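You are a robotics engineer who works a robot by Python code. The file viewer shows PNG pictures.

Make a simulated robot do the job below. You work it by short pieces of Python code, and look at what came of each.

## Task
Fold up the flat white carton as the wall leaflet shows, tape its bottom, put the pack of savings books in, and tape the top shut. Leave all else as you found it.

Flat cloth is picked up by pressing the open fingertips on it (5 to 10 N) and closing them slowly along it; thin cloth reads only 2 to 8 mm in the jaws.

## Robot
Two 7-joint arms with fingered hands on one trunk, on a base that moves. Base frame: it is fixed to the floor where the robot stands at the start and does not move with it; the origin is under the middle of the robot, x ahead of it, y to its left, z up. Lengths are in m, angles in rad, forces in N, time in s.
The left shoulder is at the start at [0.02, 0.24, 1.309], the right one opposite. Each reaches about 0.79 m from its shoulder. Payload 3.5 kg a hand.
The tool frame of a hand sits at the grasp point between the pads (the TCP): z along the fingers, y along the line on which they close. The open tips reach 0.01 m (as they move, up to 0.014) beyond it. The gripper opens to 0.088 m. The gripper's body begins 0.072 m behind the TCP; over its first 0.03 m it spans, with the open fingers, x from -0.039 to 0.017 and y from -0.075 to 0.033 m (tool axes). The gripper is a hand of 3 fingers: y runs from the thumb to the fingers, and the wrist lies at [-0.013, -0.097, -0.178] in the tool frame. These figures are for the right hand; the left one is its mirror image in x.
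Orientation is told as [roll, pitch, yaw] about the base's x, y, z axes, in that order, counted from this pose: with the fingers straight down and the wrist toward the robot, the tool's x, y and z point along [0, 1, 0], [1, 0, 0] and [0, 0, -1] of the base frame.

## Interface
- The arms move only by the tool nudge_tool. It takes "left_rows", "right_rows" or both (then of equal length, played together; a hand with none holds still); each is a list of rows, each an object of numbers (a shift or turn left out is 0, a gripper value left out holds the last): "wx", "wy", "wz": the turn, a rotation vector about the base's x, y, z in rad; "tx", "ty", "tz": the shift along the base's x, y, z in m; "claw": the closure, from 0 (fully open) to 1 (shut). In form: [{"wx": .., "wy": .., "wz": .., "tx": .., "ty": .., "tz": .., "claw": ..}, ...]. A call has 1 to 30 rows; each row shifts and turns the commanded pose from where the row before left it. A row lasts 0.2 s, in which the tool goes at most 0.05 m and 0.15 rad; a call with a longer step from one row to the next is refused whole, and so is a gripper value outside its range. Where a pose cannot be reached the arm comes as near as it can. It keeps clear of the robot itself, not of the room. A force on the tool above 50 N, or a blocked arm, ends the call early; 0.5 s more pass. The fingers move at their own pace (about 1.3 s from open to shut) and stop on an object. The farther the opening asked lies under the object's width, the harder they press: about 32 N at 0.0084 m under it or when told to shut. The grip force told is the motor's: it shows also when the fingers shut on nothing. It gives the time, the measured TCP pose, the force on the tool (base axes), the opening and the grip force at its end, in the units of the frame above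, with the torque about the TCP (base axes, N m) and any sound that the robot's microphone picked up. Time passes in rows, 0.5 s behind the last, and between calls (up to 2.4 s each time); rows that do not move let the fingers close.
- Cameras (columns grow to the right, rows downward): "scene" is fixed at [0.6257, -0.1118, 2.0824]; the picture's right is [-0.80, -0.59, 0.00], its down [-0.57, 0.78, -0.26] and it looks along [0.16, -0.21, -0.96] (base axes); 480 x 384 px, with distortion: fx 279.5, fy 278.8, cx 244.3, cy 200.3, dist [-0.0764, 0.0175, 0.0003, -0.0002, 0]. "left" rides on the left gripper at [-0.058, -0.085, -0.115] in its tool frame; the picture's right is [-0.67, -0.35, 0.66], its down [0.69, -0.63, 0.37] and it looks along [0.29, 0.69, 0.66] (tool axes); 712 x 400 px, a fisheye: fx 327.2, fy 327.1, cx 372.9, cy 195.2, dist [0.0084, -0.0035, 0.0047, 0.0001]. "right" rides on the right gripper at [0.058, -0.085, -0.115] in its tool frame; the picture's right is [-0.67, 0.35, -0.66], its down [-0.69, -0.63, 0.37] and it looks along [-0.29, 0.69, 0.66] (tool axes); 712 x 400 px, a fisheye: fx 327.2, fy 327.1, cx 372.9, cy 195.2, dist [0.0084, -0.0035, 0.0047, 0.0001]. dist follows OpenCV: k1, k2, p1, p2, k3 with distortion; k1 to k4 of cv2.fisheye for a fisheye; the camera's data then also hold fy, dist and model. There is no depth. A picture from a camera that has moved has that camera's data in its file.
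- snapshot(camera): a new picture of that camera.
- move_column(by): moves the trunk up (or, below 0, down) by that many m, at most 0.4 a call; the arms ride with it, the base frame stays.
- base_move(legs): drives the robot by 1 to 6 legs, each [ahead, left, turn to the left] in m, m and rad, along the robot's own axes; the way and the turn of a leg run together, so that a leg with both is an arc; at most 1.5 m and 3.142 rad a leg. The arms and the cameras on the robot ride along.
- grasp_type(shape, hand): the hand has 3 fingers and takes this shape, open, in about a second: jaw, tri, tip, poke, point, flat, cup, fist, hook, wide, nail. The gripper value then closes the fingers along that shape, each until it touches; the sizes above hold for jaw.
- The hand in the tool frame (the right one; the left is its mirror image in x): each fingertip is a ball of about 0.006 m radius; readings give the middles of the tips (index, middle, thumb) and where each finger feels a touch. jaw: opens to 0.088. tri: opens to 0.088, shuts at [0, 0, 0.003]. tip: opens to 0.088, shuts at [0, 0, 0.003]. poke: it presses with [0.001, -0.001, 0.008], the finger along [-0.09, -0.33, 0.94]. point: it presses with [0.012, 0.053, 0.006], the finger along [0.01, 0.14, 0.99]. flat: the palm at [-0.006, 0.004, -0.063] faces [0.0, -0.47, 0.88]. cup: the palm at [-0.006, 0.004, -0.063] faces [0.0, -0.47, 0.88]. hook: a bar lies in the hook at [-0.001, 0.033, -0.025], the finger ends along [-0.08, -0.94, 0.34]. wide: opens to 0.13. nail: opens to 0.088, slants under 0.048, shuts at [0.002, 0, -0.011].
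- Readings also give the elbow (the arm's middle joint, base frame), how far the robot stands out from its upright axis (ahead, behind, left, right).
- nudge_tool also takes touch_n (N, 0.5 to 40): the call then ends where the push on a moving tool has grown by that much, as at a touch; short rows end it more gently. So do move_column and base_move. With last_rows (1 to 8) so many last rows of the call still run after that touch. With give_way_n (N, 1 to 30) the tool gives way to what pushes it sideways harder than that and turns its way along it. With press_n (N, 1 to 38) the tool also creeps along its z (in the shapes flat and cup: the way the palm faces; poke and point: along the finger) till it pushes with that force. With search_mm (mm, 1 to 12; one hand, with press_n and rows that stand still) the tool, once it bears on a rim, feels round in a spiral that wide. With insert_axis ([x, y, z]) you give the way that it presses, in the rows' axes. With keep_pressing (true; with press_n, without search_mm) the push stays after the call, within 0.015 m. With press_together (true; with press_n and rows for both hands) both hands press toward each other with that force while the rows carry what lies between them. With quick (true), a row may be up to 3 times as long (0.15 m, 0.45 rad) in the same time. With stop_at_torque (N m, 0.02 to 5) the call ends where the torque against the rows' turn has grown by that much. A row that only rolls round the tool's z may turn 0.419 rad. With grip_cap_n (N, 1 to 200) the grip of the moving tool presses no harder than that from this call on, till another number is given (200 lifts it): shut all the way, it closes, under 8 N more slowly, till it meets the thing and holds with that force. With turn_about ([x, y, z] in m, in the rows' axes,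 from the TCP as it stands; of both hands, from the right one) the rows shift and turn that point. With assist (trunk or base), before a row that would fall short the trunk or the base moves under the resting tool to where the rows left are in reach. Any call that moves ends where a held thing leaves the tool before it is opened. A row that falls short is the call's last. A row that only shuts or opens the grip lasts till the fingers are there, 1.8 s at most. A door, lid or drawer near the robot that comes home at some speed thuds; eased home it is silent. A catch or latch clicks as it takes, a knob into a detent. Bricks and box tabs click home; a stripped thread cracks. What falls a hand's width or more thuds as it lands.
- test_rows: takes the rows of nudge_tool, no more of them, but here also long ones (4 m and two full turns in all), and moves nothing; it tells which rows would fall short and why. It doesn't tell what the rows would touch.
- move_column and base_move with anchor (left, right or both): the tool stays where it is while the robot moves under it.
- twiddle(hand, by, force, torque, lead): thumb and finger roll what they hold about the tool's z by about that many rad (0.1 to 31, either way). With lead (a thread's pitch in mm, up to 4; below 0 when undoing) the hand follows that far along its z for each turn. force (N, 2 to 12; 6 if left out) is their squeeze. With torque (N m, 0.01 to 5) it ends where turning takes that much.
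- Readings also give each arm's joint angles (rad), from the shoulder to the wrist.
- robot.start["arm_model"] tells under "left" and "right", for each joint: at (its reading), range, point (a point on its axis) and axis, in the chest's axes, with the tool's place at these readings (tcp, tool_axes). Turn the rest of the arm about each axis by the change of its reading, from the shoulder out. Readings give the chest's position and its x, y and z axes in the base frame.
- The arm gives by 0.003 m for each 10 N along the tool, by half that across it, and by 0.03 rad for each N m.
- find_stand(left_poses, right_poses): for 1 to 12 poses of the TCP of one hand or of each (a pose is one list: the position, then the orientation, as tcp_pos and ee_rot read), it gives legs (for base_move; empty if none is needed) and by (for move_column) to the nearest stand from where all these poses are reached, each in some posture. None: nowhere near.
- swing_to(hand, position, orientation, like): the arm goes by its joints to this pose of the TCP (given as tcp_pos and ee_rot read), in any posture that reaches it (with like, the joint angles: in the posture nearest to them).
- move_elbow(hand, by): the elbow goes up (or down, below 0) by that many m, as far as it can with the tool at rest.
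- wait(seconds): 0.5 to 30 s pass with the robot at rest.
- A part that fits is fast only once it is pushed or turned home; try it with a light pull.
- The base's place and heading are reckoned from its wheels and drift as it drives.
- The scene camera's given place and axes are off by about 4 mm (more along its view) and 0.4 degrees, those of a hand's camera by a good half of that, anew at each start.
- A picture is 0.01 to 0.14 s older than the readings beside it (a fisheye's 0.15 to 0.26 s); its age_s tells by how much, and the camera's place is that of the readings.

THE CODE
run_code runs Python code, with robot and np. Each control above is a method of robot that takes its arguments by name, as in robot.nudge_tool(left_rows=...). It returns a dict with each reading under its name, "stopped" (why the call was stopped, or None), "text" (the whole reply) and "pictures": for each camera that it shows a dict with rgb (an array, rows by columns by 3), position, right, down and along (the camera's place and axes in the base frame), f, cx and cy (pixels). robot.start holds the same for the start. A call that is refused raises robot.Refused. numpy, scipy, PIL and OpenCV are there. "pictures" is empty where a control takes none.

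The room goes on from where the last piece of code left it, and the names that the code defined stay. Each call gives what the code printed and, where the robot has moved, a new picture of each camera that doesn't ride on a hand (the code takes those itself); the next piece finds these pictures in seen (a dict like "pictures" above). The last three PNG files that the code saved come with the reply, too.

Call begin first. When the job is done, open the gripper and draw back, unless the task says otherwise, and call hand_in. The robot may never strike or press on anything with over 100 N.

Request:
begin()

```text
The code runs in /workdir/runs/start0.
t: 0.0
left_tcp_pos: [0.4436, 0.1455, 0.9957]
left_ee_rot: [-0.001, 0.002, -0.001]
left_force: [0.0, 0.4, 0.2]
left_moment: [-0.01, -0.04, 0.01]
left_width: 0.0878
left_grip_force: 0.1
left_shape: jaw
left_fingertips: [[-0.0044, 0.0491, 0.0021], [0.0086, 0.0497, 0.0028], [-0.0005, -0.0499, 0.0]]
left_joint angles: [0.269, 0.086, -0.251, 2.021, 0.592, -1.983, 0.984]
left_elbow: [0.1175, 0.2523, 1.0244]
right_tcp_pos: [0.3944, -0.2117, 1.0929]
right_ee_rot: [-0.001, 0.002, 0.001]
right_force: [0.7, 0.8, 0.0]
right_moment: [0.0, -0.02, 0.0]
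right_width: 0.0873
right_grip_force: 0.0
right_shape: jaw
right_fingertips: [[0.0052, 0.0489, 0.0026], [-0.009, 0.0498, 0.0029], [-0.0004, -0.0496, 0.001]]
right_joint angles: [0.342, -0.023, 0.058, 2.358, 1.117, -2.73, 1.176]
right_elbow: [0.1403, -0.2282, 1.0325]
trunk travel left (down, up): [-0.382, 0.073]
robot x, y, heading: [0.002, -0.0009, 0.0]
stands out: [0.508, 0.23, 0.313, 0.3]
chest position: [-0.0229, -0.0003, 1.308]
chest axes: [[0.9999, 0.0, -0.0168], [0.0, 1.0, 0.0001], [0.0168, -0.0001, 0.9999]]
at 0 s; pictures: scene
```

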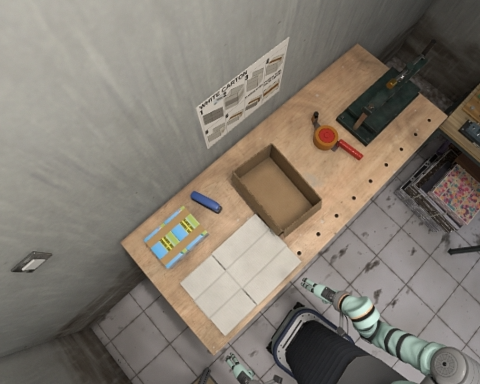

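```python
from PIL import Image
import cv2
print(robot.start.keys())
for k,v in robot.start.items():
    if k not in('pictures','text'): print(k,v)
p=robot.start['pictures']['scene']
print({k:v for k,v in p.items() if k!='rgb'})
Image.fromarray(p['rgb']).resize((1440,1152),Image.LANCZOS).save('scene.png')
for c in ['left','right']:
    r=robot.snapshot(camera=c)
    q=r['pictures'][c]
    print({k:v for k,v in q.items() if k!='rgb'})
    Image.fromarray(q['rgb']).resize((1424,800),Image.LANCZOS).save(c+'.png')
```

```text
dict_keys(['stopped', 'text', 't', 'left_tcp_pos', 'left_ee_rot', 'left_force', 'left_moment', 'left_width', 'left_grip_force', 'left_shape', 'left_fingertips', 'left_joint angles', 'left_elbow', 'right_tcp_pos', 'right_ee_rot', 'right_force', 'right_moment', 'right_width', 'right_grip_force', 'right_shape', 'right_fingertips', 'right_joint angles', 'right_elbow', 'trunk travel left (down, up)', 'robot x, y, heading', 'stands out', 'chest position', 'chest axes', 'pictures', 'arm_model'])
stopped None
t 0.0
left_tcp_pos [0.4436, 0.1455, 0.9957]
left_ee_rot [-0.001, 0.002, -0.001]
left_force [0.0, 0.4, 0.2]
left_moment [-0.01, -0.04, 0.01]
left_width 0.0878
left_grip_force 0.1
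left_shape jaw
left_fingertips [[-0.0044, 0.0491, 0.0021], [0.0086, 0.0497, 0.0028], [-0.0005, -0.0499, 0.0]]
left_joint angles [0.269, 0.086, -0.251, 2.021, 0.592, -1.983, 0.984]
left_elbow [0.1175, 0.2523, 1.0244]
right_tcp_pos [0.3944, -0.2117, 1.0929]
right_ee_rot [-0.001, 0.002, 0.001]
right_force [0.7, 0.8, 0.0]
right_moment [0.0, -0.02, 0.0]
right_width 0.0873
right_grip_force 0.0
right_shape jaw
right_fingertips [[0.0052, 0.0489, 0.0026], [-0.009, 0.0498, 0.0029], [-0.0004, -0.0496, 0.001]]
right_joint angles [0.342, -0.023, 0.058, 2.358, 1.117, -2.73, 1.176]
right_elbow [0.1403, -0.2282, 1.0325]
trunk travel left (down, up) [-0.382, 0.073]
robot x, y, heading [0.002, -0.0009, 0.0]
stands out [0.508, 0.23, 0.313, 0.3]
chest position [-0.0229, -0.0003, 1.308]
chest axes [[0.9999, 0.0, -0.0168], [0.0, 1.0, 0.0001], [0.0168, -0.0001, 0.9999]]
arm_model {'left': {'at': [0.2693, 0.08587, -0.25203, 2.02092, 0.59236, -1.98287, 0.98384], 'range': [[-1.15192, 2.96706], [-0.40143, 2.56563], [-2.56563, 2.56563], [0.03491, 2.51327], [-2.86234, 2.86234], [-2.86234, 2.86234], [-3.00197, 3.00197]], 'point': [[0.0381, 0.1731, 0.0012], [0.0434, 0.2403, 0.0018], [0.067, 0.2471, -0.0851], [0.1486, 0.2536, -0.2814], [0.2323, 0.2218, -0.2469], [0.3711, 0.1587, -0.1263], [0.4049, 0.1587, -0.1696]], 'axis': [[0.0004, -0.9554, -0.2955], [0.9636, -0.0786, 0.2556], [-0.2614, -0.0753, 0.9623], [-0.2949, -0.943, -0.1539], [-0.7138, 0.3245, -0.6206], [-0.876, -0.4798, -0.0492], [-0.6152, -0.0001, 0.7884]], 'slides': [False, False, False, False, False, False, False], 'tcp': [0.4709, 0.146, -0.3024], 'tool_axes': [[-0.0002, 1.0, 0.0], [0.9999, 0.0002, 0.0169], [0.0169, 0.0, -0.9999]]}, 'right': {'at': [0.34278, -0.02339, 0.0569, 2.35777, 1.11684, -2.72917, 1.17688], 'range': [[-1.15192, 2.96706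], [-0.40143, 2.56563], [-2.56563, 2.56563], [0.03491, 2.51327], [-2.86234, 2.86234], [-2.86234, 2.86234], [-3.00197, 3.00197]], 'point': [[0.0381, -0.1729, 0.0012], [0.0448, -0.24, 0.0023], [0.0737, -0.2364, -0.0832], [0.1685, -0.2268, -0.2735], [0.2347, -0.2249, -0.2041], [0.3205, -0.2245, -0.0296], [0.3543, -0.2246, -0.073]], 'axis': [[-0.0004, -0.9553, 0.2956], [-0.9414, -0.0993, -0.3224], [0.32, 0.0397, -0.9466], [0.0532, -0.9983, -0.0239], [0.4412, 0.002, 0.8974], [0.938, -0.3328, 0.0969], [0.6146, -0.0005, -0.7889]], 'slides': [False, False, False, False, False, False, False], 'tcp': [0.4202, -0.2119, -0.2059], 'tool_axes': [[0.0004, 1.0, -0.0002], [0.9999, -0.0004, 0.016], [0.016, -0.0002, -0.9999]]}}
{'position': array([ 0.6257, -0.1118,  2.0824]), 'right': array([-0.8045, -0.594 ,  0.    ]), 'down': array([-0.5731,  0.7761, -0.2632]), 'along': array([ 0.1563, -0.2117, -0.9647]), 'f': 279.5, 'cx': 244.3, 'cy': 200.3, 'fy': 278.8, 'dist': array([-0.0764,  0.0175,  0.0003, -0.0002,  0.    ]), 'model': 'radial', 'age_s': 0.098}
{'position': array([0.358 , 0.0877, 1.1109]), 'right': array([-0.3499, -0.6696, -0.6552]), 'down': array([-0.6308,  0.6854, -0.3636]), 'along': array([ 0.6925,  0.2861, -0.6622]), 'f': 327.2, 'cx': 372.9, 'cy': 195.2, 'fy': 327.1, 'dist': array([ 0.0084, -0.0035,  0.0047,  0.0001]), 'model': 'fisheye', 'age_s': 0.22}
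{'position': array([ 0.3101, -0.1533,  1.2085]), 'right': array([ 0.3498, -0.6711,  0.6536]), 'down': array([-0.6314, -0.6844, -0.3647]), 'along': array([ 0.6921, -0.285 , -0.6631]), 'f': 327.2, 'cx': 372.9, 'cy': 195.2, 'fy': 327.1, 'dist': array([ 0.0084, -0.0035,  0.0047,  0.0001]), 'model': 'fisheye', 'age_s': 0.232}
at 0 s; pictures: scene.png, left.png, right.png
```

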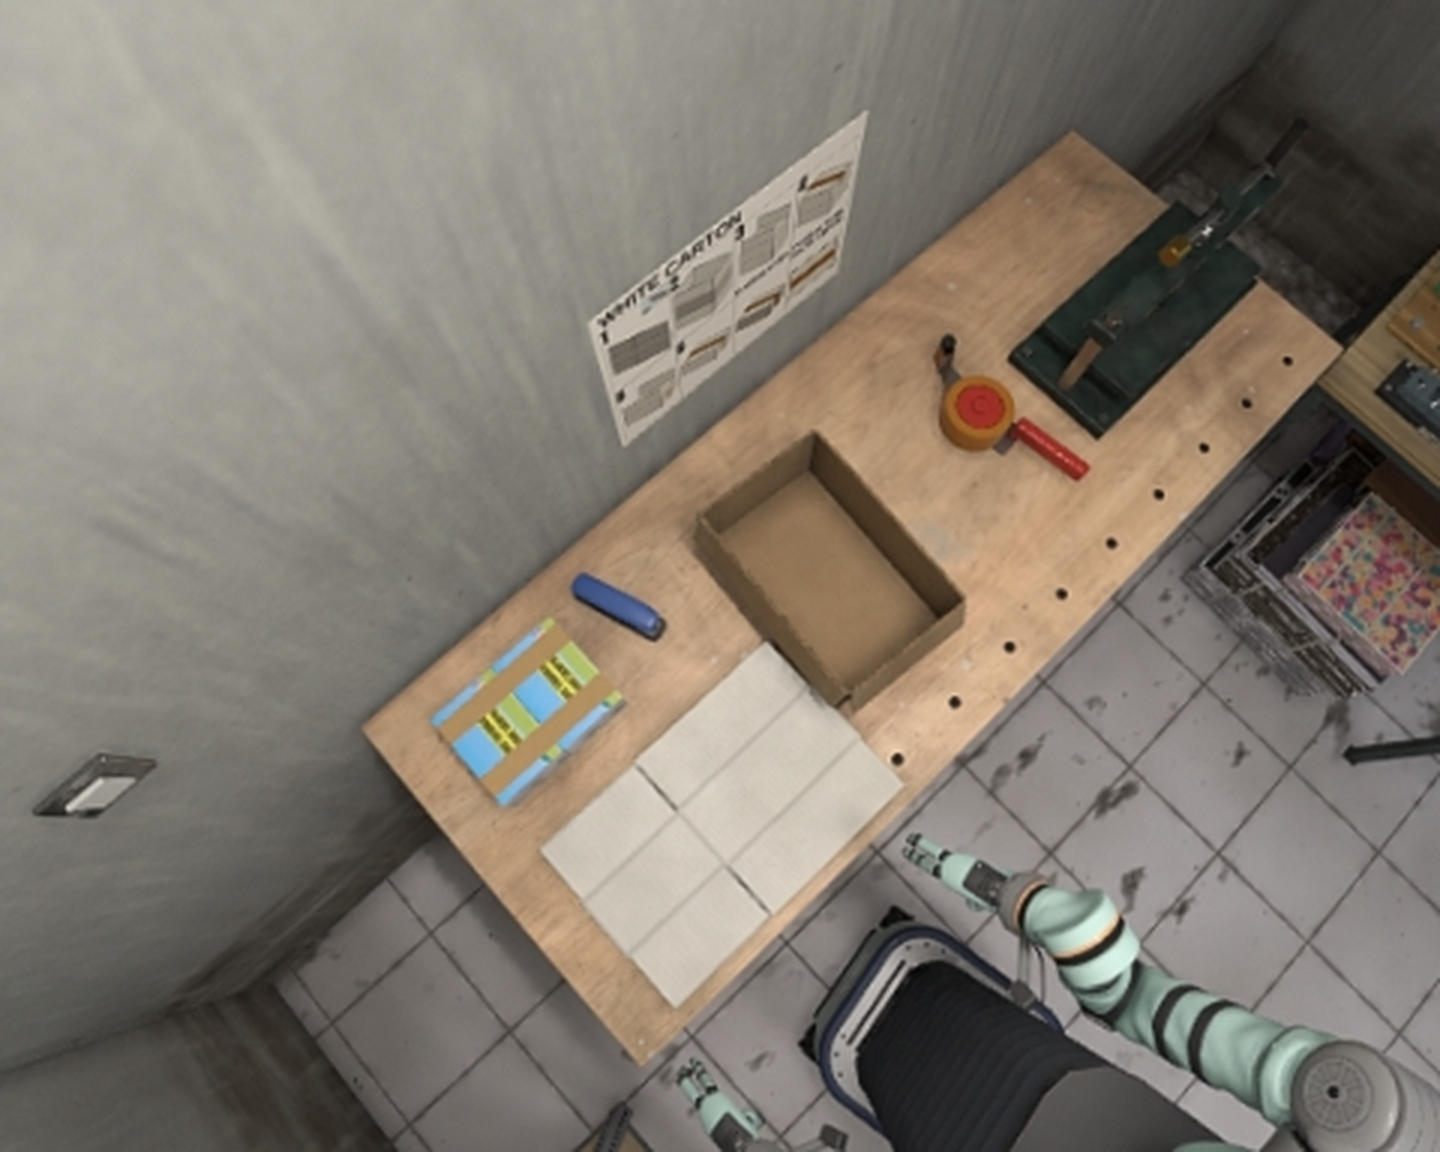

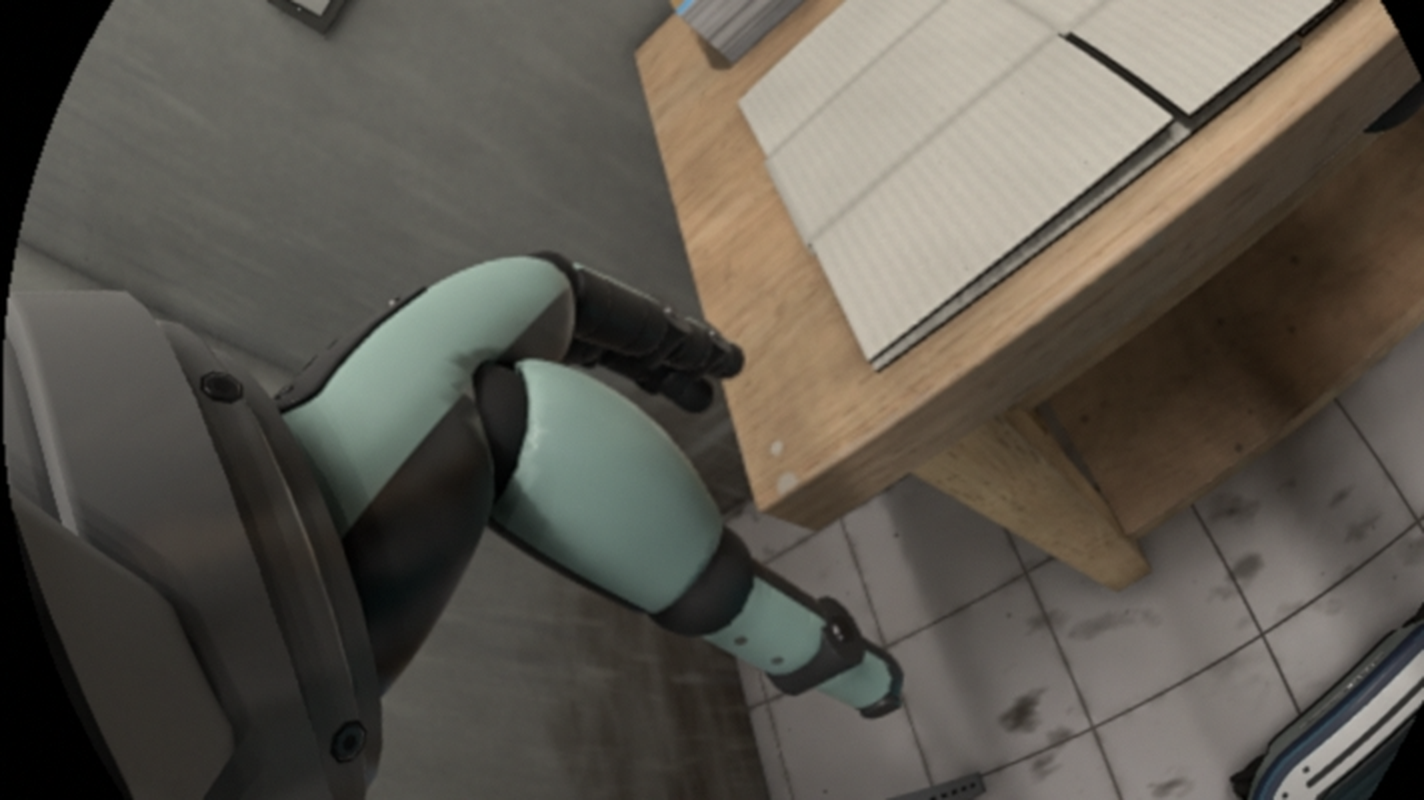

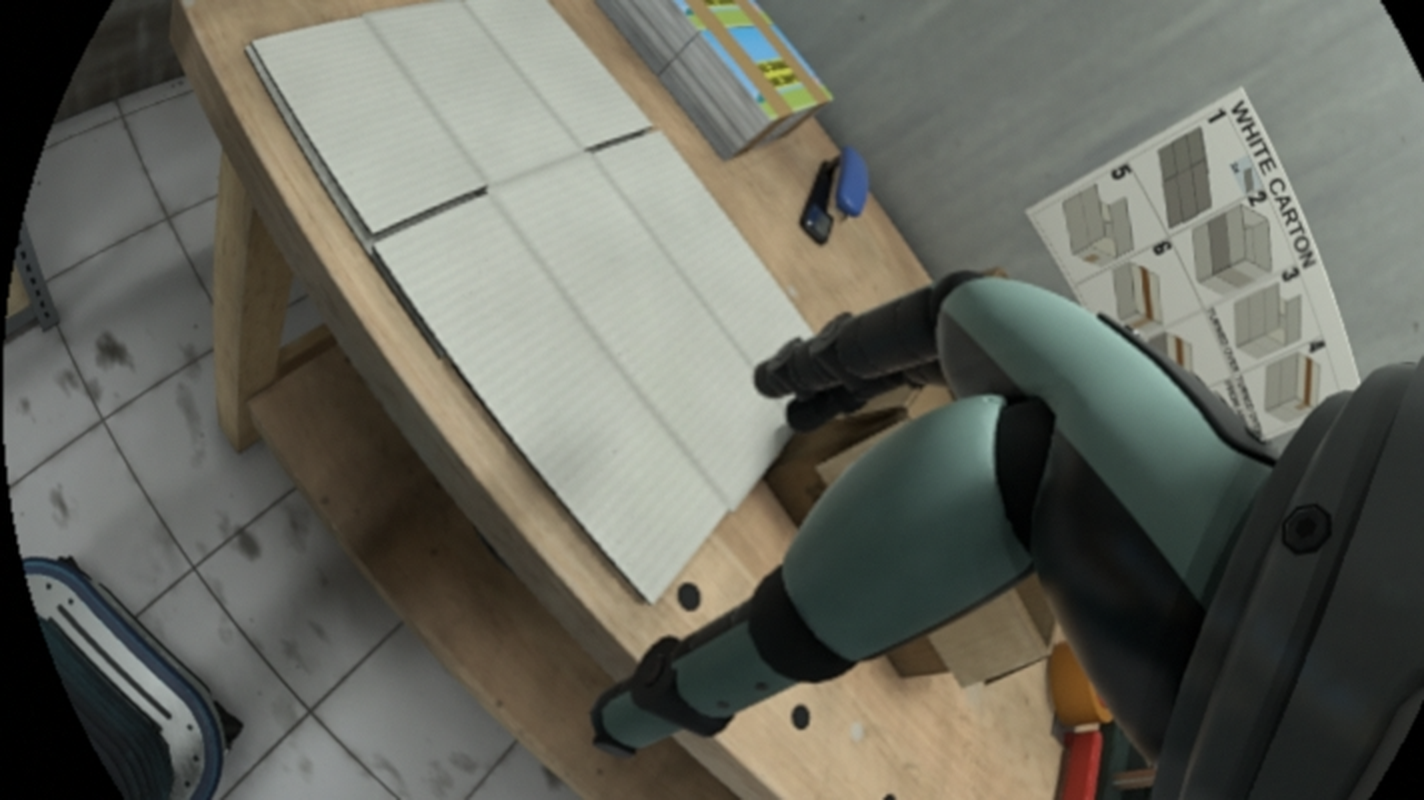

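```python
helpers = r'''
import numpy as np, cv2
from PIL import Image, ImageDraw
from scipy.spatial.transform import Rotation as Rot
np.set_printoptions(precision=4, suppress=True, linewidth=160)
R0=np.array([[0,1,0],[1,0,0],[0,0,-1]],float).T
def rpy2R(rpy): return Rot.from_euler('xyz',rpy).as_matrix()@R0
def R2rpy(R): return Rot.from_matrix(R@R0.T).as_euler('xyz')
def camR(p): return np.array([p['right'],p['down'],p['along']],float)
def proj(p,X):
    X=np.atleast_2d(np.array(X,float)); c=(X-p['position'])@camR(p).T
    d=p['dist']
    if p['model']=='fisheye':
        r=np.hypot(c[:,0],c[:,1]); th=np.arctan2(r,c[:,2])
        td=th*(1+d[0]*th**2+d[1]*th**4+d[2]*th**6+d[3]*th**8)
        s=td/np.maximum(r,1e-9); x=c[:,0]*s; y=c[:,1]*s
    else:
        z=np.where(c[:,2]>1e-3,c[:,2],1e-3)
        a=c[:,0]/z; b=c[:,1]/z; r2=a*a+b*b
        k=1+d[0]*r2+d[1]*r2**2+d[4]*r2**3
        x=a*k+2*d[2]*a*b+d[3]*(r2+2*a*a); y=b*k+d[2]*(r2+2*b*b)+2*d[3]*a*b
    return np.stack([p['f']*x+p['cx'],p['fy']*y+p['cy']],1)
def ray(p,uv):
    u,v=uv; x=(u-p['cx'])/p['f']; y=(v-p['cy'])/p['fy']; d=p['dist']
    if p['model']=='fisheye':
        td=np.hypot(x,y); th=td
        for _ in range(20): th=td/(1+d[0]*th**2+d[1]*th**4+d[2]*th**6+d[3]*th**8)
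        c=np.array([x/max(td,1e-9)*np.sin(th),y/max(td,1e-9)*np.sin(th),np.cos(th)])
    else:
        a,b=x,y
        for _ in range(30):
            r2=a*a+b*b; k=1+d[0]*r2+d[1]*r2**2+d[4]*r2**3
            a=(x-2*d[2]*a*b-d[3]*(r2+2*a*a))/k; b=(y-d[2]*(r2+2*b*b)-2*d[3]*a*b)/k
        c=np.array([a,b,1.]); c/=np.linalg.norm(c)
    w=camR(p).T@c
    return w/np.linalg.norm(w)
def onplane(p,uv,n,d):
    w=ray(p,uv); n=np.array(n,float); t=(d-n@p['position'])/(n@w); return p['position']+t*w
def onz(p,uv,z): return onplane(p,uv,[0,0,1],z)
def tri(*obs):
    A=np.zeros((3,3)); b=np.zeros(3)
    for p,uv in obs:
        w=ray(p,uv); M=np.eye(3)-np.outer(w,w); A+=M; b+=M@p['position']
    X=np.linalg.solve(A,b)
    err=[np.linalg.norm(np.cross(X-p['position'],ray(p,uv))) for p,uv in obs]
    return X,np.round(err,4)
def up(uv,s): return ((uv[0]+.5)/s-.5,(uv[1]+.5)/s-.5)
def save(p,name,s=2,pts=None,lines=None,crop=None):
    im=Image.fromarray(p['rgb']); x0=y0=0
    if crop is not None: im=im.crop(crop); x0,y0=crop[:2]
    im=im.resize((int(im.width*s),int(im.height*s)),Image.BICUBIC); d=ImageDraw.Draw(im)
    f=lambda X:(proj(p,X)-[x0,y0]+.5)*s-.5
    if pts is not None:
        for i,(u,v) in enumerate(f(pts)):
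            d.ellipse([u-3,v-3,u+3,v+3],outline=(255,0,0)); d.text((u+4,v+2),str(i),fill=(255,0,0))
    if lines is not None:
        for a,b in lines:
            P=f(np.linspace(a,b,20)); d.line([tuple(q) for q in P],fill=(255,0,255))
    im.save(name)
def ortho(p,name,O,eu,ev,W,H,res=0.001,grid=None,lab=None):
    O=np.array(O,float);eu=np.array(eu,float);ev=np.array(ev,float)
    nu,nv=int(W/res),int(H/res)
    U,V=np.meshgrid(np.arange(nu)*res,np.arange(nv)*res)
    X=O+U.reshape(-1,1)*eu+V.reshape(-1,1)*ev
    uv=proj(p,X).reshape(nv,nu,2).astype(np.float32)
    out=cv2.remap(p['rgb'],uv[...,0],uv[...,1],cv2.INTER_CUBIC)
    im=Image.fromarray(out)
    if grid:
        d=ImageDraw.Draw(im,'RGBA')
        for e,n,ax in((eu,nu,0),(ev,nv,1)):
            k=int(np.argmax(abs(e))); sg=e[k]
            vals=np.arange(np.floor(min(O[k],O[k]+sg*n*res)/grid),np.ceil(max(O[k],O[k]+sg*n*res)/grid)+1)*grid
            for val in vals:
                t=(val-O[k])/sg/res
                if ax==0: d.line([t,0,t,nv],fill=(255,0,0,70)); d.text((t+2,2),'%s%.2f'%('xyz'[k],val),fill=(255,255,0,255))
                else: d.line([0,t,nu,t],fill=(255,0,0,70)); d.text((2,t+2),'%s%.2f'%('xyz'[k],val),fill=(255,255,0,255))
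    if name: im.save(name)
    return im
def top(p,name,z,x0,x1,y0,y1,res=0.001,grid=0.05):
    return ortho(p,name,[x1,y1,z],[0,-1,0],[-1,0,0],y1-y0,x1-x0,res,grid)
def vcam(p,target,fov=1.0,size=(1000,800),upv=(0,0,1)):
    a=np.array(target,float)-p['position']; a/=np.linalg.norm(a)
    r=np.cross(a,upv); r/=np.linalg.norm(r); dn=np.cross(a,r)
    f=size[0]/2/np.tan(fov/2)
    U,V=np.meshgrid(np.arange(size[0]),np.arange(size[1]))
    cx,cy=size[0]/2,size[1]/2
    X=p['position']+a+((U.reshape(-1,1)-cx)/f)*r+((V.reshape(-1,1)-cy)/f)*dn
    uv=proj(p,X).reshape(size[1],size[0],2).astype(np.float32)
    out=cv2.remap(p['rgb'],uv[...,0],uv[...,1],cv2.INTER_CUBIC)
    return dict(rgb=out,position=p['position'],right=r,down=dn,along=a,f=f,fy=f,cx=cx,cy=cy,dist=np.zeros(5),model='radial')
'''
open('helpers.py','w').write(helpers)
exec(helpers)
S0=robot.start['pictures']['scene']
L0=robot.snapshot(camera='left')['pictures']['left']
Rr0=robot.snapshot(camera='right')['pictures']['right']
print('near-left',tri((S0,up((677,1005),3)),(L0,up((872,360),2)),(Rr0,up((252,43),2))))
print('far-left',tri((S0,up((541,850),3)),(L0,up((739,102),2))))
print('near-right',tri((S0,up((903,785),3)),(Rr0,up((652,602),2))))
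print('slit near end',tri((S0,up((727,867),3)),(L0,up((1064,34),2)),(Rr0,up((487,188),2))))
print('slit far end',tri((S0,up((677,808),3)),(Rr0,up((588,150),2))))
print('table near-left',tri((S0,up((641,1065),3)),(L0,up((760,512),2))))
print('table far-left',tri((S0,up((362,727),3)),(L0,up((636,50),2))))
print('hole',tri((S0,up((897,759),3)),(Rr0,up((689,597),2))))
print('hole2',tri((S0,up((955,702),3)),(Rr0,up((800,717),2))))
print('leaf tl',tri((S0,up((588,321),3)),(Rr0,up((1242,87),2))))
print('leaf bl',tri((S0,up((623,446),3)),(Rr0,up((1026,212),2))))
print('pack',tri((S0,up((625,700),3)),(Rr0,up((768,120),2))))
print('pack2',tri((S0,up((550,618),3)),(Rr0,up((833,98),2))))
```

```text
near-left (array([0.5471, 0.1222, 0.8872]), array([0.0054, 0.0011, 0.0046]))
far-left (array([0.8228, 0.0723, 0.8849]), array([0.0017, 0.0017]))
near-right (array([ 0.4681, -0.3033,  0.8833]), array([0.0026, 0.0026]))
slit near end (array([ 0.6018, -0.0641,  0.8924]), array([0.0017, 0.001 , 0.0024]))
slit far end (array([ 0.7053, -0.0838,  0.8889]), array([0.0038, 0.0038]))
table near-left (array([0.5406, 0.2127, 0.8717]), array([0.0034, 0.0034]))
table far-left (array([1.1423, 0.0972, 0.8808]), array([0.0009, 0.0009]))
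hole (array([ 0.4938, -0.3309,  0.8699]), array([0.0026, 0.0026]))
hole2 (array([ 0.4701, -0.4489,  0.8742]), array([0.0035, 0.0035]))
leaf tl (array([ 1.0471, -0.4293,  1.3332]), array([0.0001, 0.0001]))
leaf bl (array([ 1.0504, -0.4317,  1.0321]), array([0.0009, 0.0009]))
pack (array([ 0.8466, -0.1594,  0.9462]), array([0.0017, 0.0017]))
pack2 (array([ 1.0028, -0.1879,  0.9479]), array([0.0011, 0.0011]))
at 0 s; pictures: none, as the robot has not moved
```

```python
top(S0,'top.png',0.878,0.2,1.25,-1.5,0.3,res=0.0012,grid=0.1)
v=vcam(Rr0,[1.0,-0.62,1.18],fov=0.8); save(v,'leaf.png',1)
```

```text
at 0 s; pictures: top.png, leaf.png
```

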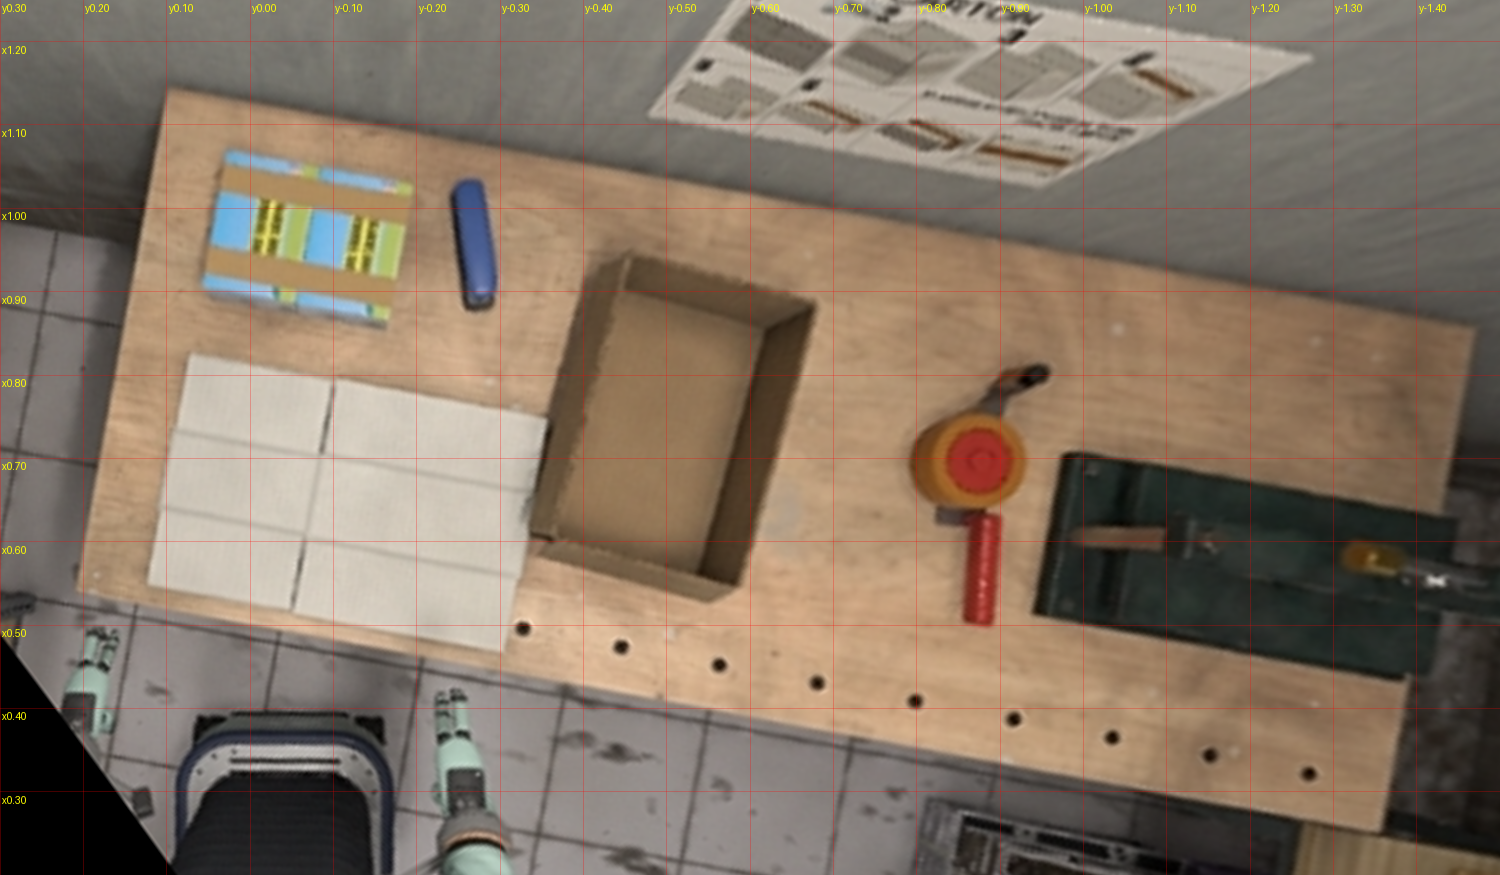

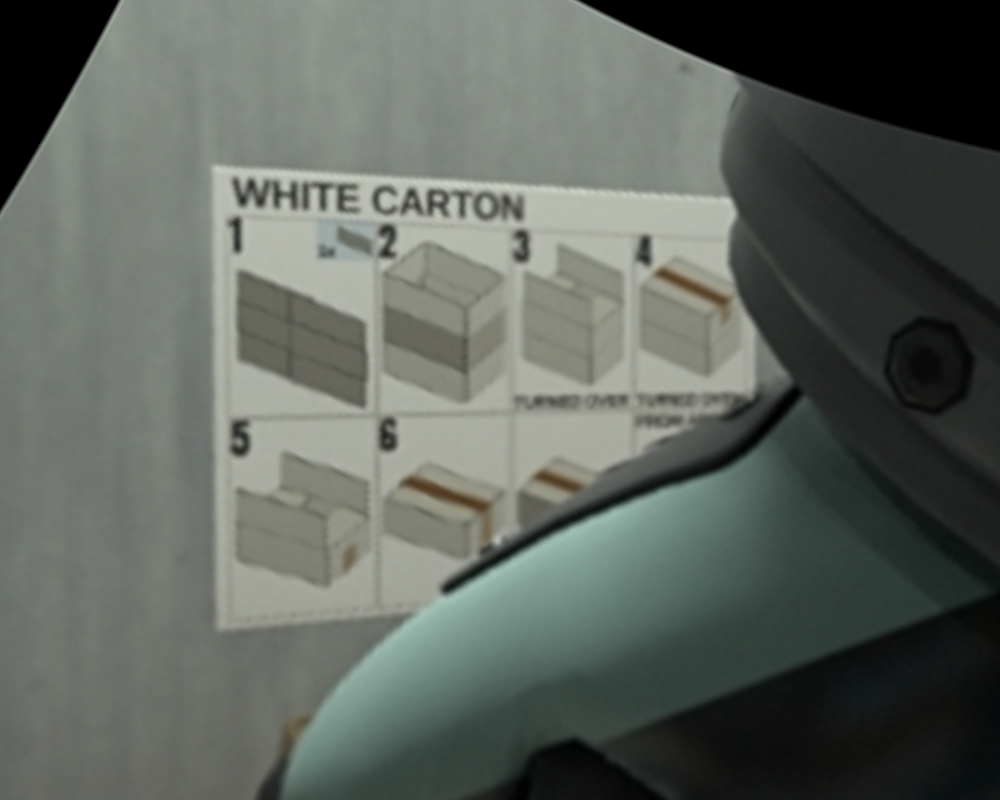

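```python
motion = r'''
# T frame: bench-aligned. base = RT @ T + OT
RT=Rot.from_euler('z',-0.18).as_matrix(); OT=np.zeros(3)
RTs=RT.copy()   # for the fixed scene camera
ST={}
def upd(r):
    for k,v in r.items():
        if k not in('pictures',): ST[k]=v
    return r
def Tp(p): return RT.T@(np.array(p,float)-OT)
def Bp(p): return RT@np.array(p,float)+OT
def pose(h): return Tp(ST[h+'_tcp_pos']), RT.T@rpy2R(ST[h+'_ee_rot'])
def force(h): return RT.T@np.array(ST[h+'_force'])
def picT(p,scene=False):
    q=dict(p)
    if scene:
        q['position']=RTs.T@p['position']
        for k in('right','down','along'): q[k]=RTs.T@p[k]
    else:
        q['position']=Tp(p['position'])
        for k in('right','down','along'): q[k]=RT.T@p[k]
    return q
def snap(c):
    r=robot.snapshot(camera=c); return picT(r['pictures'][c],c=='scene')
def E(roll=0,pitch=0,yaw=0): return rpy2R([roll,pitch,yaw])
def rx(a): return Rot.from_euler('x',a).as_matrix()
def ry(a): return Rot.from_euler('y',a).as_matrix()
def rz(a): return Rot.from_euler('z',a).as_matrix()
def Rzy(z,y):
    z=np.array(z,float); z/=np.linalg.norm(z); y=np.array(y,float); y=y-z*(y@z); y/=np.linalg.norm(y)
    return np.array([np.cross(y,z),y,z]).T
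def show(h=None):
    for h in ([h] if h else ['left','right']):
        p,R=pose(h)
        print(h,'p',p,'rpy',np.round(R2rpy(R),3),'F',np.round(force(h),1),'M',np.round(RT.T@np.array(ST[h+'_moment']),2),'w',ST[h+'_width'],'g',ST[h+'_grip_force'],ST[h+'_shape'],'q',np.round(ST[h+'_joint angles'],2))
def extra(r):
    known=('t:','left_tcp','left_ee','left_force:','left_moment','left_width','left_grip','left_shape','left_fingertips','left_joint','left_elbow','right_tcp','right_ee','right_force:','right_moment','right_width','right_grip','right_shape','right_fingertips','right_joint','right_elbow','trunk travel','robot x','stands out','chest ','at ')
    L=[l for l in r['text'].split('\n') if l.strip() and not l.startswith(known)]
    if L: print('   >>',' | '.join(L))
def row(dp=(0,0,0),dw=(0,0,0),claw=None):
    dp=RT@np.array(dp,float); dw=RT@np.array(dw,float)
    d=dict(tx=float(dp[0]),ty=float(dp[1]),tz=float(dp[2]),wx=float(dw[0]),wy=float(dw[1]),wz=float(dw[2]))
    if claw is not None: d['claw']=float(claw)
    return d
def nseg(a,b,v,w):
    dw=Rot.from_matrix(b[1]@a[1].T).as_rotvec()
    return int(max(1,np.ceil(np.linalg.norm(b[0]-a[0])/v-1e-6),np.ceil(np.linalg.norm(dw)/w-1e-6)))
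def seg(a,b,n):
    dw=Rot.from_matrix(b[1]@a[1].T).as_rotvec()
    return [row((b[0]-a[0])/n,dw/n) for _ in range(n)]
def fill(cur,t):
    if t is None: return cur
    p,R=t
    return (cur[0] if p is None else np.array(p,float), cur[1] if R is None else R)
def mkrows(L=None,R=None,v=0.035,w=0.12):
    W={'left':L,'right':R}; W={h:(x if isinstance(x,list) else [x]) for h,x in W.items() if x is not None}
    cur={h:pose(h) for h in W}; rows={h:[] for h in W}
    for i in range(max(len(x) for x in W.values())):
        nx={h:fill(cur[h],W[h][i] if i<len(W[h]) else None) for h in W}
        n=max(nseg(cur[h],nx[h],v,w) for h in W)
        for h in W: rows[h]+=seg(cur[h],nx[h],n)
        cur=nx
    return rows
def play(rows,quiet=False,**kw):
    n=len(next(iter(rows.values()))); r=None
    for i in range(0,n,30):
        r=upd(robot.nudge_tool(**{h+'_rows':x[i:i+30] for h,x in rows.items()},**kw)); 
        if not quiet or r['stopped']: extra(r)
        if r['stopped']: break
    return r
def go(L=None,R=None,v=0.035,w=0.12,quiet=False,**kw):
    rows=mkrows(L,R,v,w); r=play(rows,quiet,**kw)
    if not quiet:
        for h in rows: show(h)
    return r
def goh(h,t,**kw): return go(**{('L' if h=='left' else 'R'):t},**kw)
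def test(L=None,R=None):
    rows=mkrows(L,R,0.12,0.35)
    r=robot.test_rows(**{h+'_rows':x for h,x in rows.items()}); print('TEST',len(next(iter(rows.values()))),r['text']); return r
def rel(h,dp=(0,0,0),dw=(0,0,0),n=None,v=0.02,w=0.1,quiet=False,**kw):
    dp=np.array(dp,float); dw=np.array(dw,float)
    n=n or int(max(1,np.ceil(np.linalg.norm(dp)/v),np.ceil(np.linalg.norm(dw)/w)))
    r=play({h:[row(dp/n,dw/n) for _ in range(n)]},quiet,**kw)
    if not quiet: show(h)
    return r
def claw(h,c,quiet=False,**kw):
    r=play({h:[row(claw=c)]},quiet,**kw)
    if not quiet: show(h)
    return r
def shape(h,s):
    r=upd(robot.grasp_type(shape=s,hand=h)); extra(r); return r
def wait(s=0.5):
    r=upd(robot.wait(seconds=s)); extra(r); return r
def basepose():
    x,y,a=ST['robot x, y, heading']; return Tp([x,y,0])[:2], a-np.arctan2(RT[1,0],RT[0,0])
def base_to(x,y,a=0.0,**kw):
    (bx,by),ba=basepose()
    legs=[]
    if abs(a-ba)>0.01: legs.append([0,0,float(a-ba)]); ba=a
    d=rz(-ba)@np.array([x-bx,y-by,0])
    if np.linalg.norm(d)>0.002: legs.append([float(d[0]),float(d[1]),0])
    r=upd(robot.base_move(legs=legs,**kw)); extra(r); print('base',basepose(),ST['stands out']); return r
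def column(by,**kw):
    r=upd(robot.move_column(by=by,**kw)); extra(r); print('chest',Tp(ST['chest position']),ST['trunk travel left (down, up)']); return r
def swing(h,p,R,like=None):
    kw={} if like is None else dict(like=[float(x) for x in like])
    r=upd(robot.swing_to(hand=h,position=[float(x) for x in Bp(p)],orientation=[float(x) for x in R2rpy(RT@R)],**kw)); extra(r); show(h); return r
def tips(h):
    p,R=pose(h); return p+np.array(ST[h+'_fingertips'])@R.T
'''
open('motion.py','w').write(motion)
exec(motion)
upd(robot.start)
S0T=picT(S0,True); L0T=picT(L0); R0T=picT(Rr0)
show()
pl,Rl=pose('left'); pr,Rr=pose('right')
r=go(L=(pl+[-0.03,0.05,0.12],None),R=(pr+[0,0,0.03],None))
print(r['text'])
base_to(0,0,0); show()
top(S0T,'topT.png',0.878,0.3,1.25,-1.4,0.4,res=0.0012,grid=0.1)
```

```text
left p [0.4104 0.2226 0.9957] rpy [-0.001  0.002  0.179] F [-0.1  0.4  0.2] M [-0.   -0.04  0.01] w 0.0878 g 0.1 jaw q [ 0.27  0.09 -0.25  2.02  0.59 -1.98  0.98]
right p [ 0.4259 -0.1377  1.0929] rpy [-0.001  0.002  0.181] F [0.5 0.9 0. ] M [ 0.   -0.02  0.  ] w 0.0873 g 0.0 jaw q [ 0.34 -0.02  0.06  2.36  1.12 -2.73  1.18]
   >> left joints allow a turn about the tool's z of: [2.443, 0.0] | right joints allow a turn about the tool's z of: [0.698, -2.443]
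left p [0.3807 0.2728 1.1161] rpy [-0.001  0.002  0.179] F [-0.1  0.4 -0.1] M [-0.   -0.04  0.  ] w 0.0878 g 0.1 jaw q [ 0.47  0.22 -0.06  2.26  1.4  -2.8   1.55]
right p [ 0.425  -0.1377  1.1247] rpy [-0.001  0.003  0.181] F [ 0.4 -0.1  0.9] M [-0.03  0.02 -0.01] w 0.0874 g 0.0 jaw q [ 0.6   0.94 -0.43  2.39  1.53 -2.22  1.81]
t: 3.0
left_tcp_pos: [0.4234, 0.2002, 1.1161]
left_ee_rot: [-0.001, 0.002, -0.001]
left_force: [0.0, 0.4, -0.1]
left_moment: [-0.01, -0.04, 0.0]
left_width: 0.0878
left_grip_force: 0.1
left_shape: jaw
left_fingertips: [[-0.0044, 0.0491, 0.0021], [0.0086, 0.0497, 0.0028], [-0.0005, -0.0499, 0.0]]
left_joint angles: [0.473, 0.222, -0.065, 2.265, 1.4, -2.796, 1.546]
left_elbow: [0.1839, 0.2892, 1.0587]
right_tcp_pos: [0.3935, -0.2116, 1.1247]
right_ee_rot: [-0.001, 0.003, 0.001]
right_force: [0.4, -0.2, 0.9]
right_moment: [-0.03, 0.03, -0.01]
right_width: 0.0874
right_grip_force: 0.0
right_shape: jaw
right_fingertips: [[0.0052, 0.0489, 0.0026], [-0.009, 0.0498, 0.0029], [-0.0004, -0.0496, 0.001]]
right_joint angles: [0.602, 0.935, -0.429, 2.388, 1.527, -2.217, 1.813]
right_elbow: [0.1888, -0.4569, 1.175]
left joints allow a turn about the tool's z of: [2.443, 0.0]
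right joints allow a turn about the tool's z of: [0.698, -2.443]
trunk travel left (down, up): [-0.382, 0.073]
robot x, y, heading: [0.002, -0.0009, 0.0]
stands out: [0.486, 0.23, 0.348, 0.532]
chest position: [-0.0231, -0.0015, 1.3082]
chest axes: [[0.9999, 0.0, -0.017], [0.0, 1.0, 0.0005], [0.017, -0.0005, 0.9999]]
base (array([-0.0004,  0.0013]), np.float64(0.001999999999999974)) [0.486, 0.251, 0.349, 0.531]
left p [0.4201 0.2011 1.1161] rpy [-0.     0.002  0.   ] F [-1.  -0.1  0.2] M [-0.01 -0.    0.03] w 0.0878 g 0.0 jaw q [ 0.47  0.22 -0.06  2.26  1.4  -2.8   1.55]
right p [ 0.392  -0.2108  1.125 ] rpy [ 0.001  0.002 -0.   ] F [-0.8 -0.2  0.4] M [ 0.02  0.01 -0.02] w 0.0874 g 0.0 jaw q [ 0.6   0.93 -0.43  2.39  1.52 -2.22  1.82]
at 4 s; pictures: scene, topT.png
```

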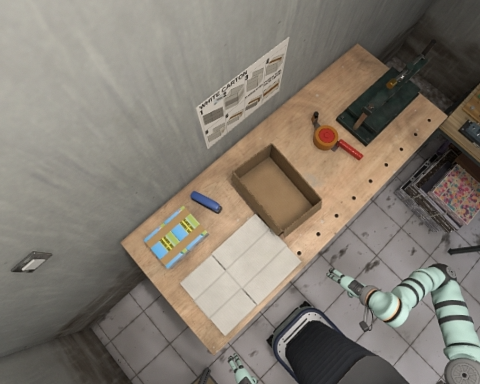

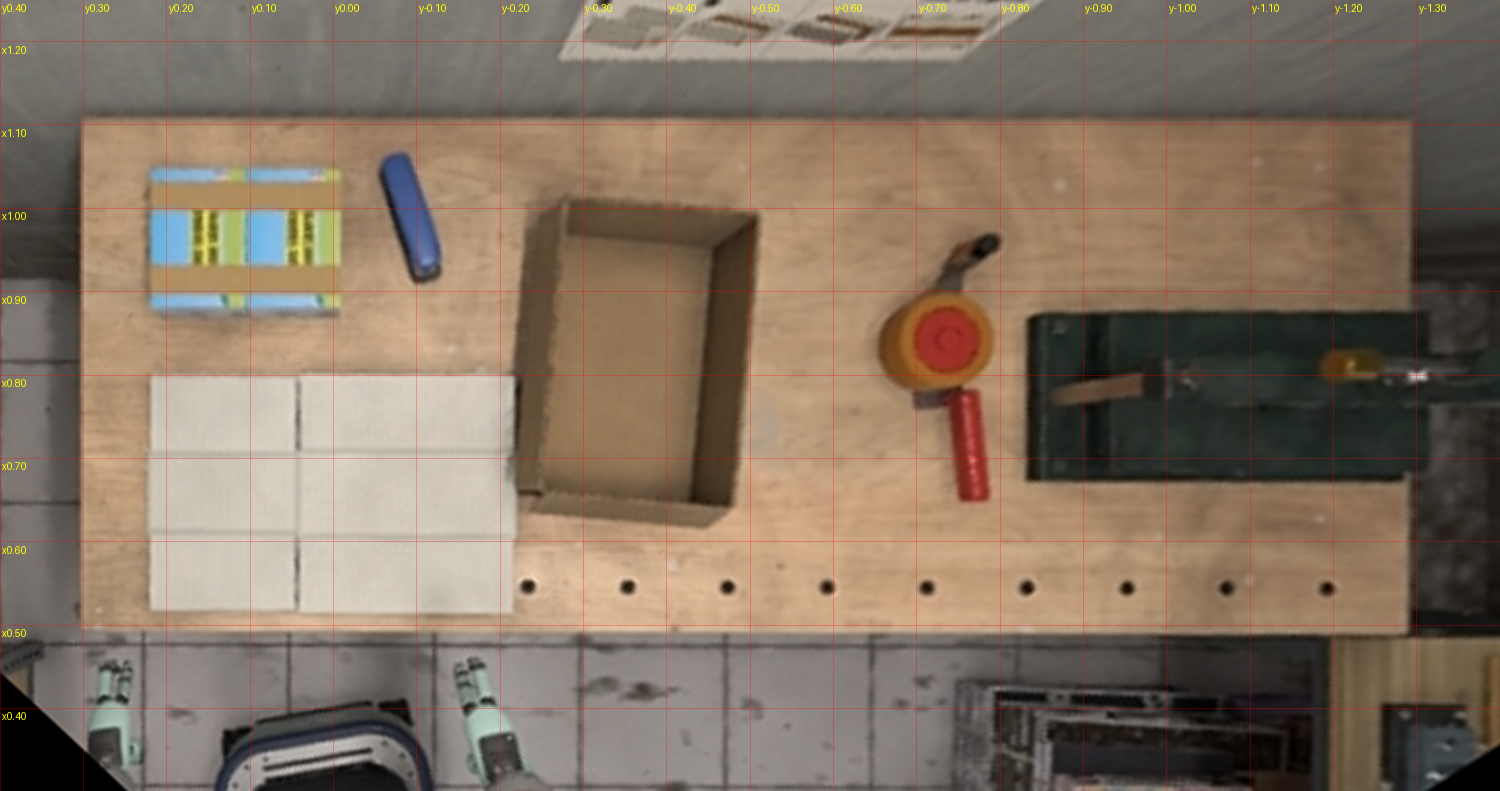

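```python
kin = r'''
AM=robot.start['arm_model']
from scipy.optimize import least_squares
def chestT():
    return Tp(ST['chest position']), RT.T@np.array(ST['chest axes']).T
def fk(h,q,ch=None,full=False):
    m=AM[h]; R=np.eye(3); t=np.zeros(3); pts=[]; axs=[]
    for i in range(7):
        a=np.array(m['axis'][i]); a=a/np.linalg.norm(a); c=np.array(m['point'][i])
        pts.append(R@c+t); axs.append(R@a)
        th=q[i]-m['at'][i]; K=np.array([[0,-a[2],a[1]],[a[2],0,-a[0]],[-a[1],a[0],0]])
        Ri=np.eye(3)+np.sin(th)*K+(1-np.cos(th))*K@K
        t=t+R@(c-Ri@c); R=R@Ri
    p=R@np.array(m['tcp'])+t; Rt=R@np.array(m['tool_axes']).T
    cp,cR=ch or chestT()
    if full: return cR@p+cp,cR@Rt,np.array(pts)@cR.T+cp,np.array(axs)@cR.T
    return cR@p+cp,cR@Rt
def ik(h,p,R,q0,ch=None,it=60):
    lim=np.array(AM[h]['range']); q=np.array(q0,float); p=np.array(p,float)
    lo,hi=lim[:,0]+0.03,lim[:,1]-0.03
    for _ in range(it):
        pp,RR,pts,axs=fk(h,q,ch,True)
        e=np.r_[p-pp,0.3*Rot.from_matrix(R@RR.T).as_rotvec()]
        if np.linalg.norm(e)<3e-4: break
        J=np.vstack([np.cross(axs,pp-pts).T,0.3*axs.T])
        fr=np.ones(7)
        for k in range(3):
            Jf=J*fr; dq=Jf.T@np.linalg.solve(Jf@Jf.T+1e-3*np.eye(6),e)
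            bad=((q<=lo+1e-6)&(dq<0))|((q>=hi-1e-6)&(dq>0))
            if not bad.any(): break
            fr[bad]=0
        dq*=min(1,0.4/max(abs(dq).max(),1e-9)); q=np.clip(q+dq,lo,hi)
    return q,np.linalg.norm(e)
def margin(h,q):
    lim=np.array(AM[h]['range']); return np.minimum(q-lim[:,0],lim[:,1]-q).min()
def iks(h,p,R,ch=None,n=14,seed=0):
    lim=np.array(AM[h]['range']); rg=np.random.default_rng(seed); out=[]
    for i in range(n):
        q0=np.array(ST[h+'_joint angles']) if i==0 else lim[:,0]+(lim[:,1]-lim[:,0])*rg.uniform(0.15,0.85,7)
        q,e=ik(h,p,R,q0,ch)
        if e<1e-3: out.append(q)
    return sorted(out,key=lambda q:-margin(h,q))
CAMP={'left':np.array([-0.058,-0.085,-0.115]),'right':np.array([0.058,-0.085,-0.115])}
CAMA={'left':np.array([0.29,0.69,0.66]),'right':np.array([-0.29,0.69,0.66])}
'''
open('kin.py','w').write(kin); exec(kin)
for h in ['left','right']:
    p,R,pts,axs=fk(h,ST[h+'_joint angles'],full=True); print(p,pose(h)[0]); print(pts); print('tool frame pts',(pts-p)@R)
base_to(0.1,-0.3,0); show()
test(R=([0.72,-0.5,1.25],E(0,-0.9,0)))
```

```text
[0.4176 0.2009 1.1182] [0.4201 0.2011 1.1161]
[[0.0115 0.1732 1.3088]
 [0.0206 0.24   1.3106]
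 [0.0604 0.2569 1.2314]
 [0.1792 0.2908 1.0582]
 [0.2424 0.2664 1.1261]
 [0.3208 0.2135 1.296 ]
 [0.3539 0.2136 1.2521]]
tool frame pts [[-0.0273 -0.4062 -0.1906]
 [ 0.0395 -0.3971 -0.1924]
 [ 0.0564 -0.3572 -0.1132]
 [ 0.0901 -0.2384  0.06  ]
 [ 0.0657 -0.1752 -0.0079]
 [ 0.0127 -0.0968 -0.1778]
 [ 0.0127 -0.0637 -0.1339]]
[ 0.3894 -0.2106  1.127 ] [ 0.392  -0.2108  1.125 ]
[[ 0.0115 -0.1728  1.3088]
 [ 0.0228 -0.2392  1.3119]
 [ 0.0634 -0.308   1.2698]
 [ 0.1839 -0.4567  1.1769]
 [ 0.2374 -0.3863  1.2141]
 [ 0.2923 -0.2233  1.3047]
 [ 0.3255 -0.2233  1.2608]]
tool frame pts [[ 0.0378 -0.3778 -0.1823]
 [-0.0286 -0.3664 -0.1855]
 [-0.0974 -0.3259 -0.1433]
 [-0.2461 -0.2055 -0.0502]
 [-0.1757 -0.152  -0.0874]
 [-0.0127 -0.0969 -0.1779]
 [-0.0128 -0.0638 -0.1339]]
base (array([ 0.0972, -0.3063]), np.float64(-0.0030000000000000304)) [0.487, 0.253, 0.347, 0.533]
left p [ 0.5192 -0.1088  1.1152] rpy [ 0.001  0.004 -0.   ] F [0.4 0.3 0.7] M [-0.02  0.03 -0.02] w 0.0878 g 0.1 jaw q [ 0.47  0.22 -0.06  2.26  1.4  -2.8   1.55]
right p [ 0.4909 -0.5189  1.1231] rpy [ 0.002  0.004 -0.   ] F [-0.2 -0.   0.3] M [ 0.   -0.02  0.  ] w 0.0874 g 0.1 jaw q [ 0.6   0.93 -0.43  2.39  1.52 -2.22  1.81]
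TEST 3 every row is in reach
right fingertips at the last pose, as now bent (base frame): [[0.651, -0.621, 1.288], [0.65, -0.635, 1.288], [0.589, -0.614, 1.211]]
at 7 s; pictures: scene
```

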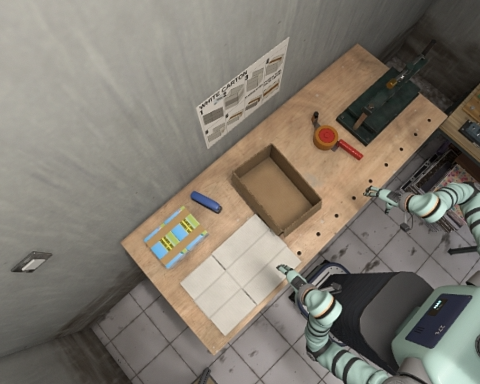

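```python
Rg=E(0,-1.0,-0.15)
test(R=([0.86,-0.56,1.27],Rg))
go(R=([0.86,-0.56,1.27],Rg))
P=snap('right'); print(P['position']); save(P,'right.png')
ortho(P,'leaf.png',[1.107,-0.22,1.35],[0,-1,0],[0,0,-1],0.47,0.34,res=0.00035)
```

```text
TEST 4 every row is in reach
right fingertips at the last pose, as now bent (base frame): [[0.774, -0.708, 1.311], [0.771, -0.722, 1.311], [0.721, -0.695, 1.228]]
   >> right joints allow a turn about the tool's z of: [1.396, -1.571]
right p [ 0.8613 -0.5591  1.2689] rpy [-0.005 -1.    -0.149] F [-0.3 -0.8  0. ] M [-0.01 -0.01 -0.01] w 0.0879 g 0.1 jaw q [ 1.07  0.57 -0.52  1.11 -0.16 -0.74  1.36]
[ 0.7296 -0.479   1.2598]
at 10 s; pictures: scene, right.png, leaf.png
```

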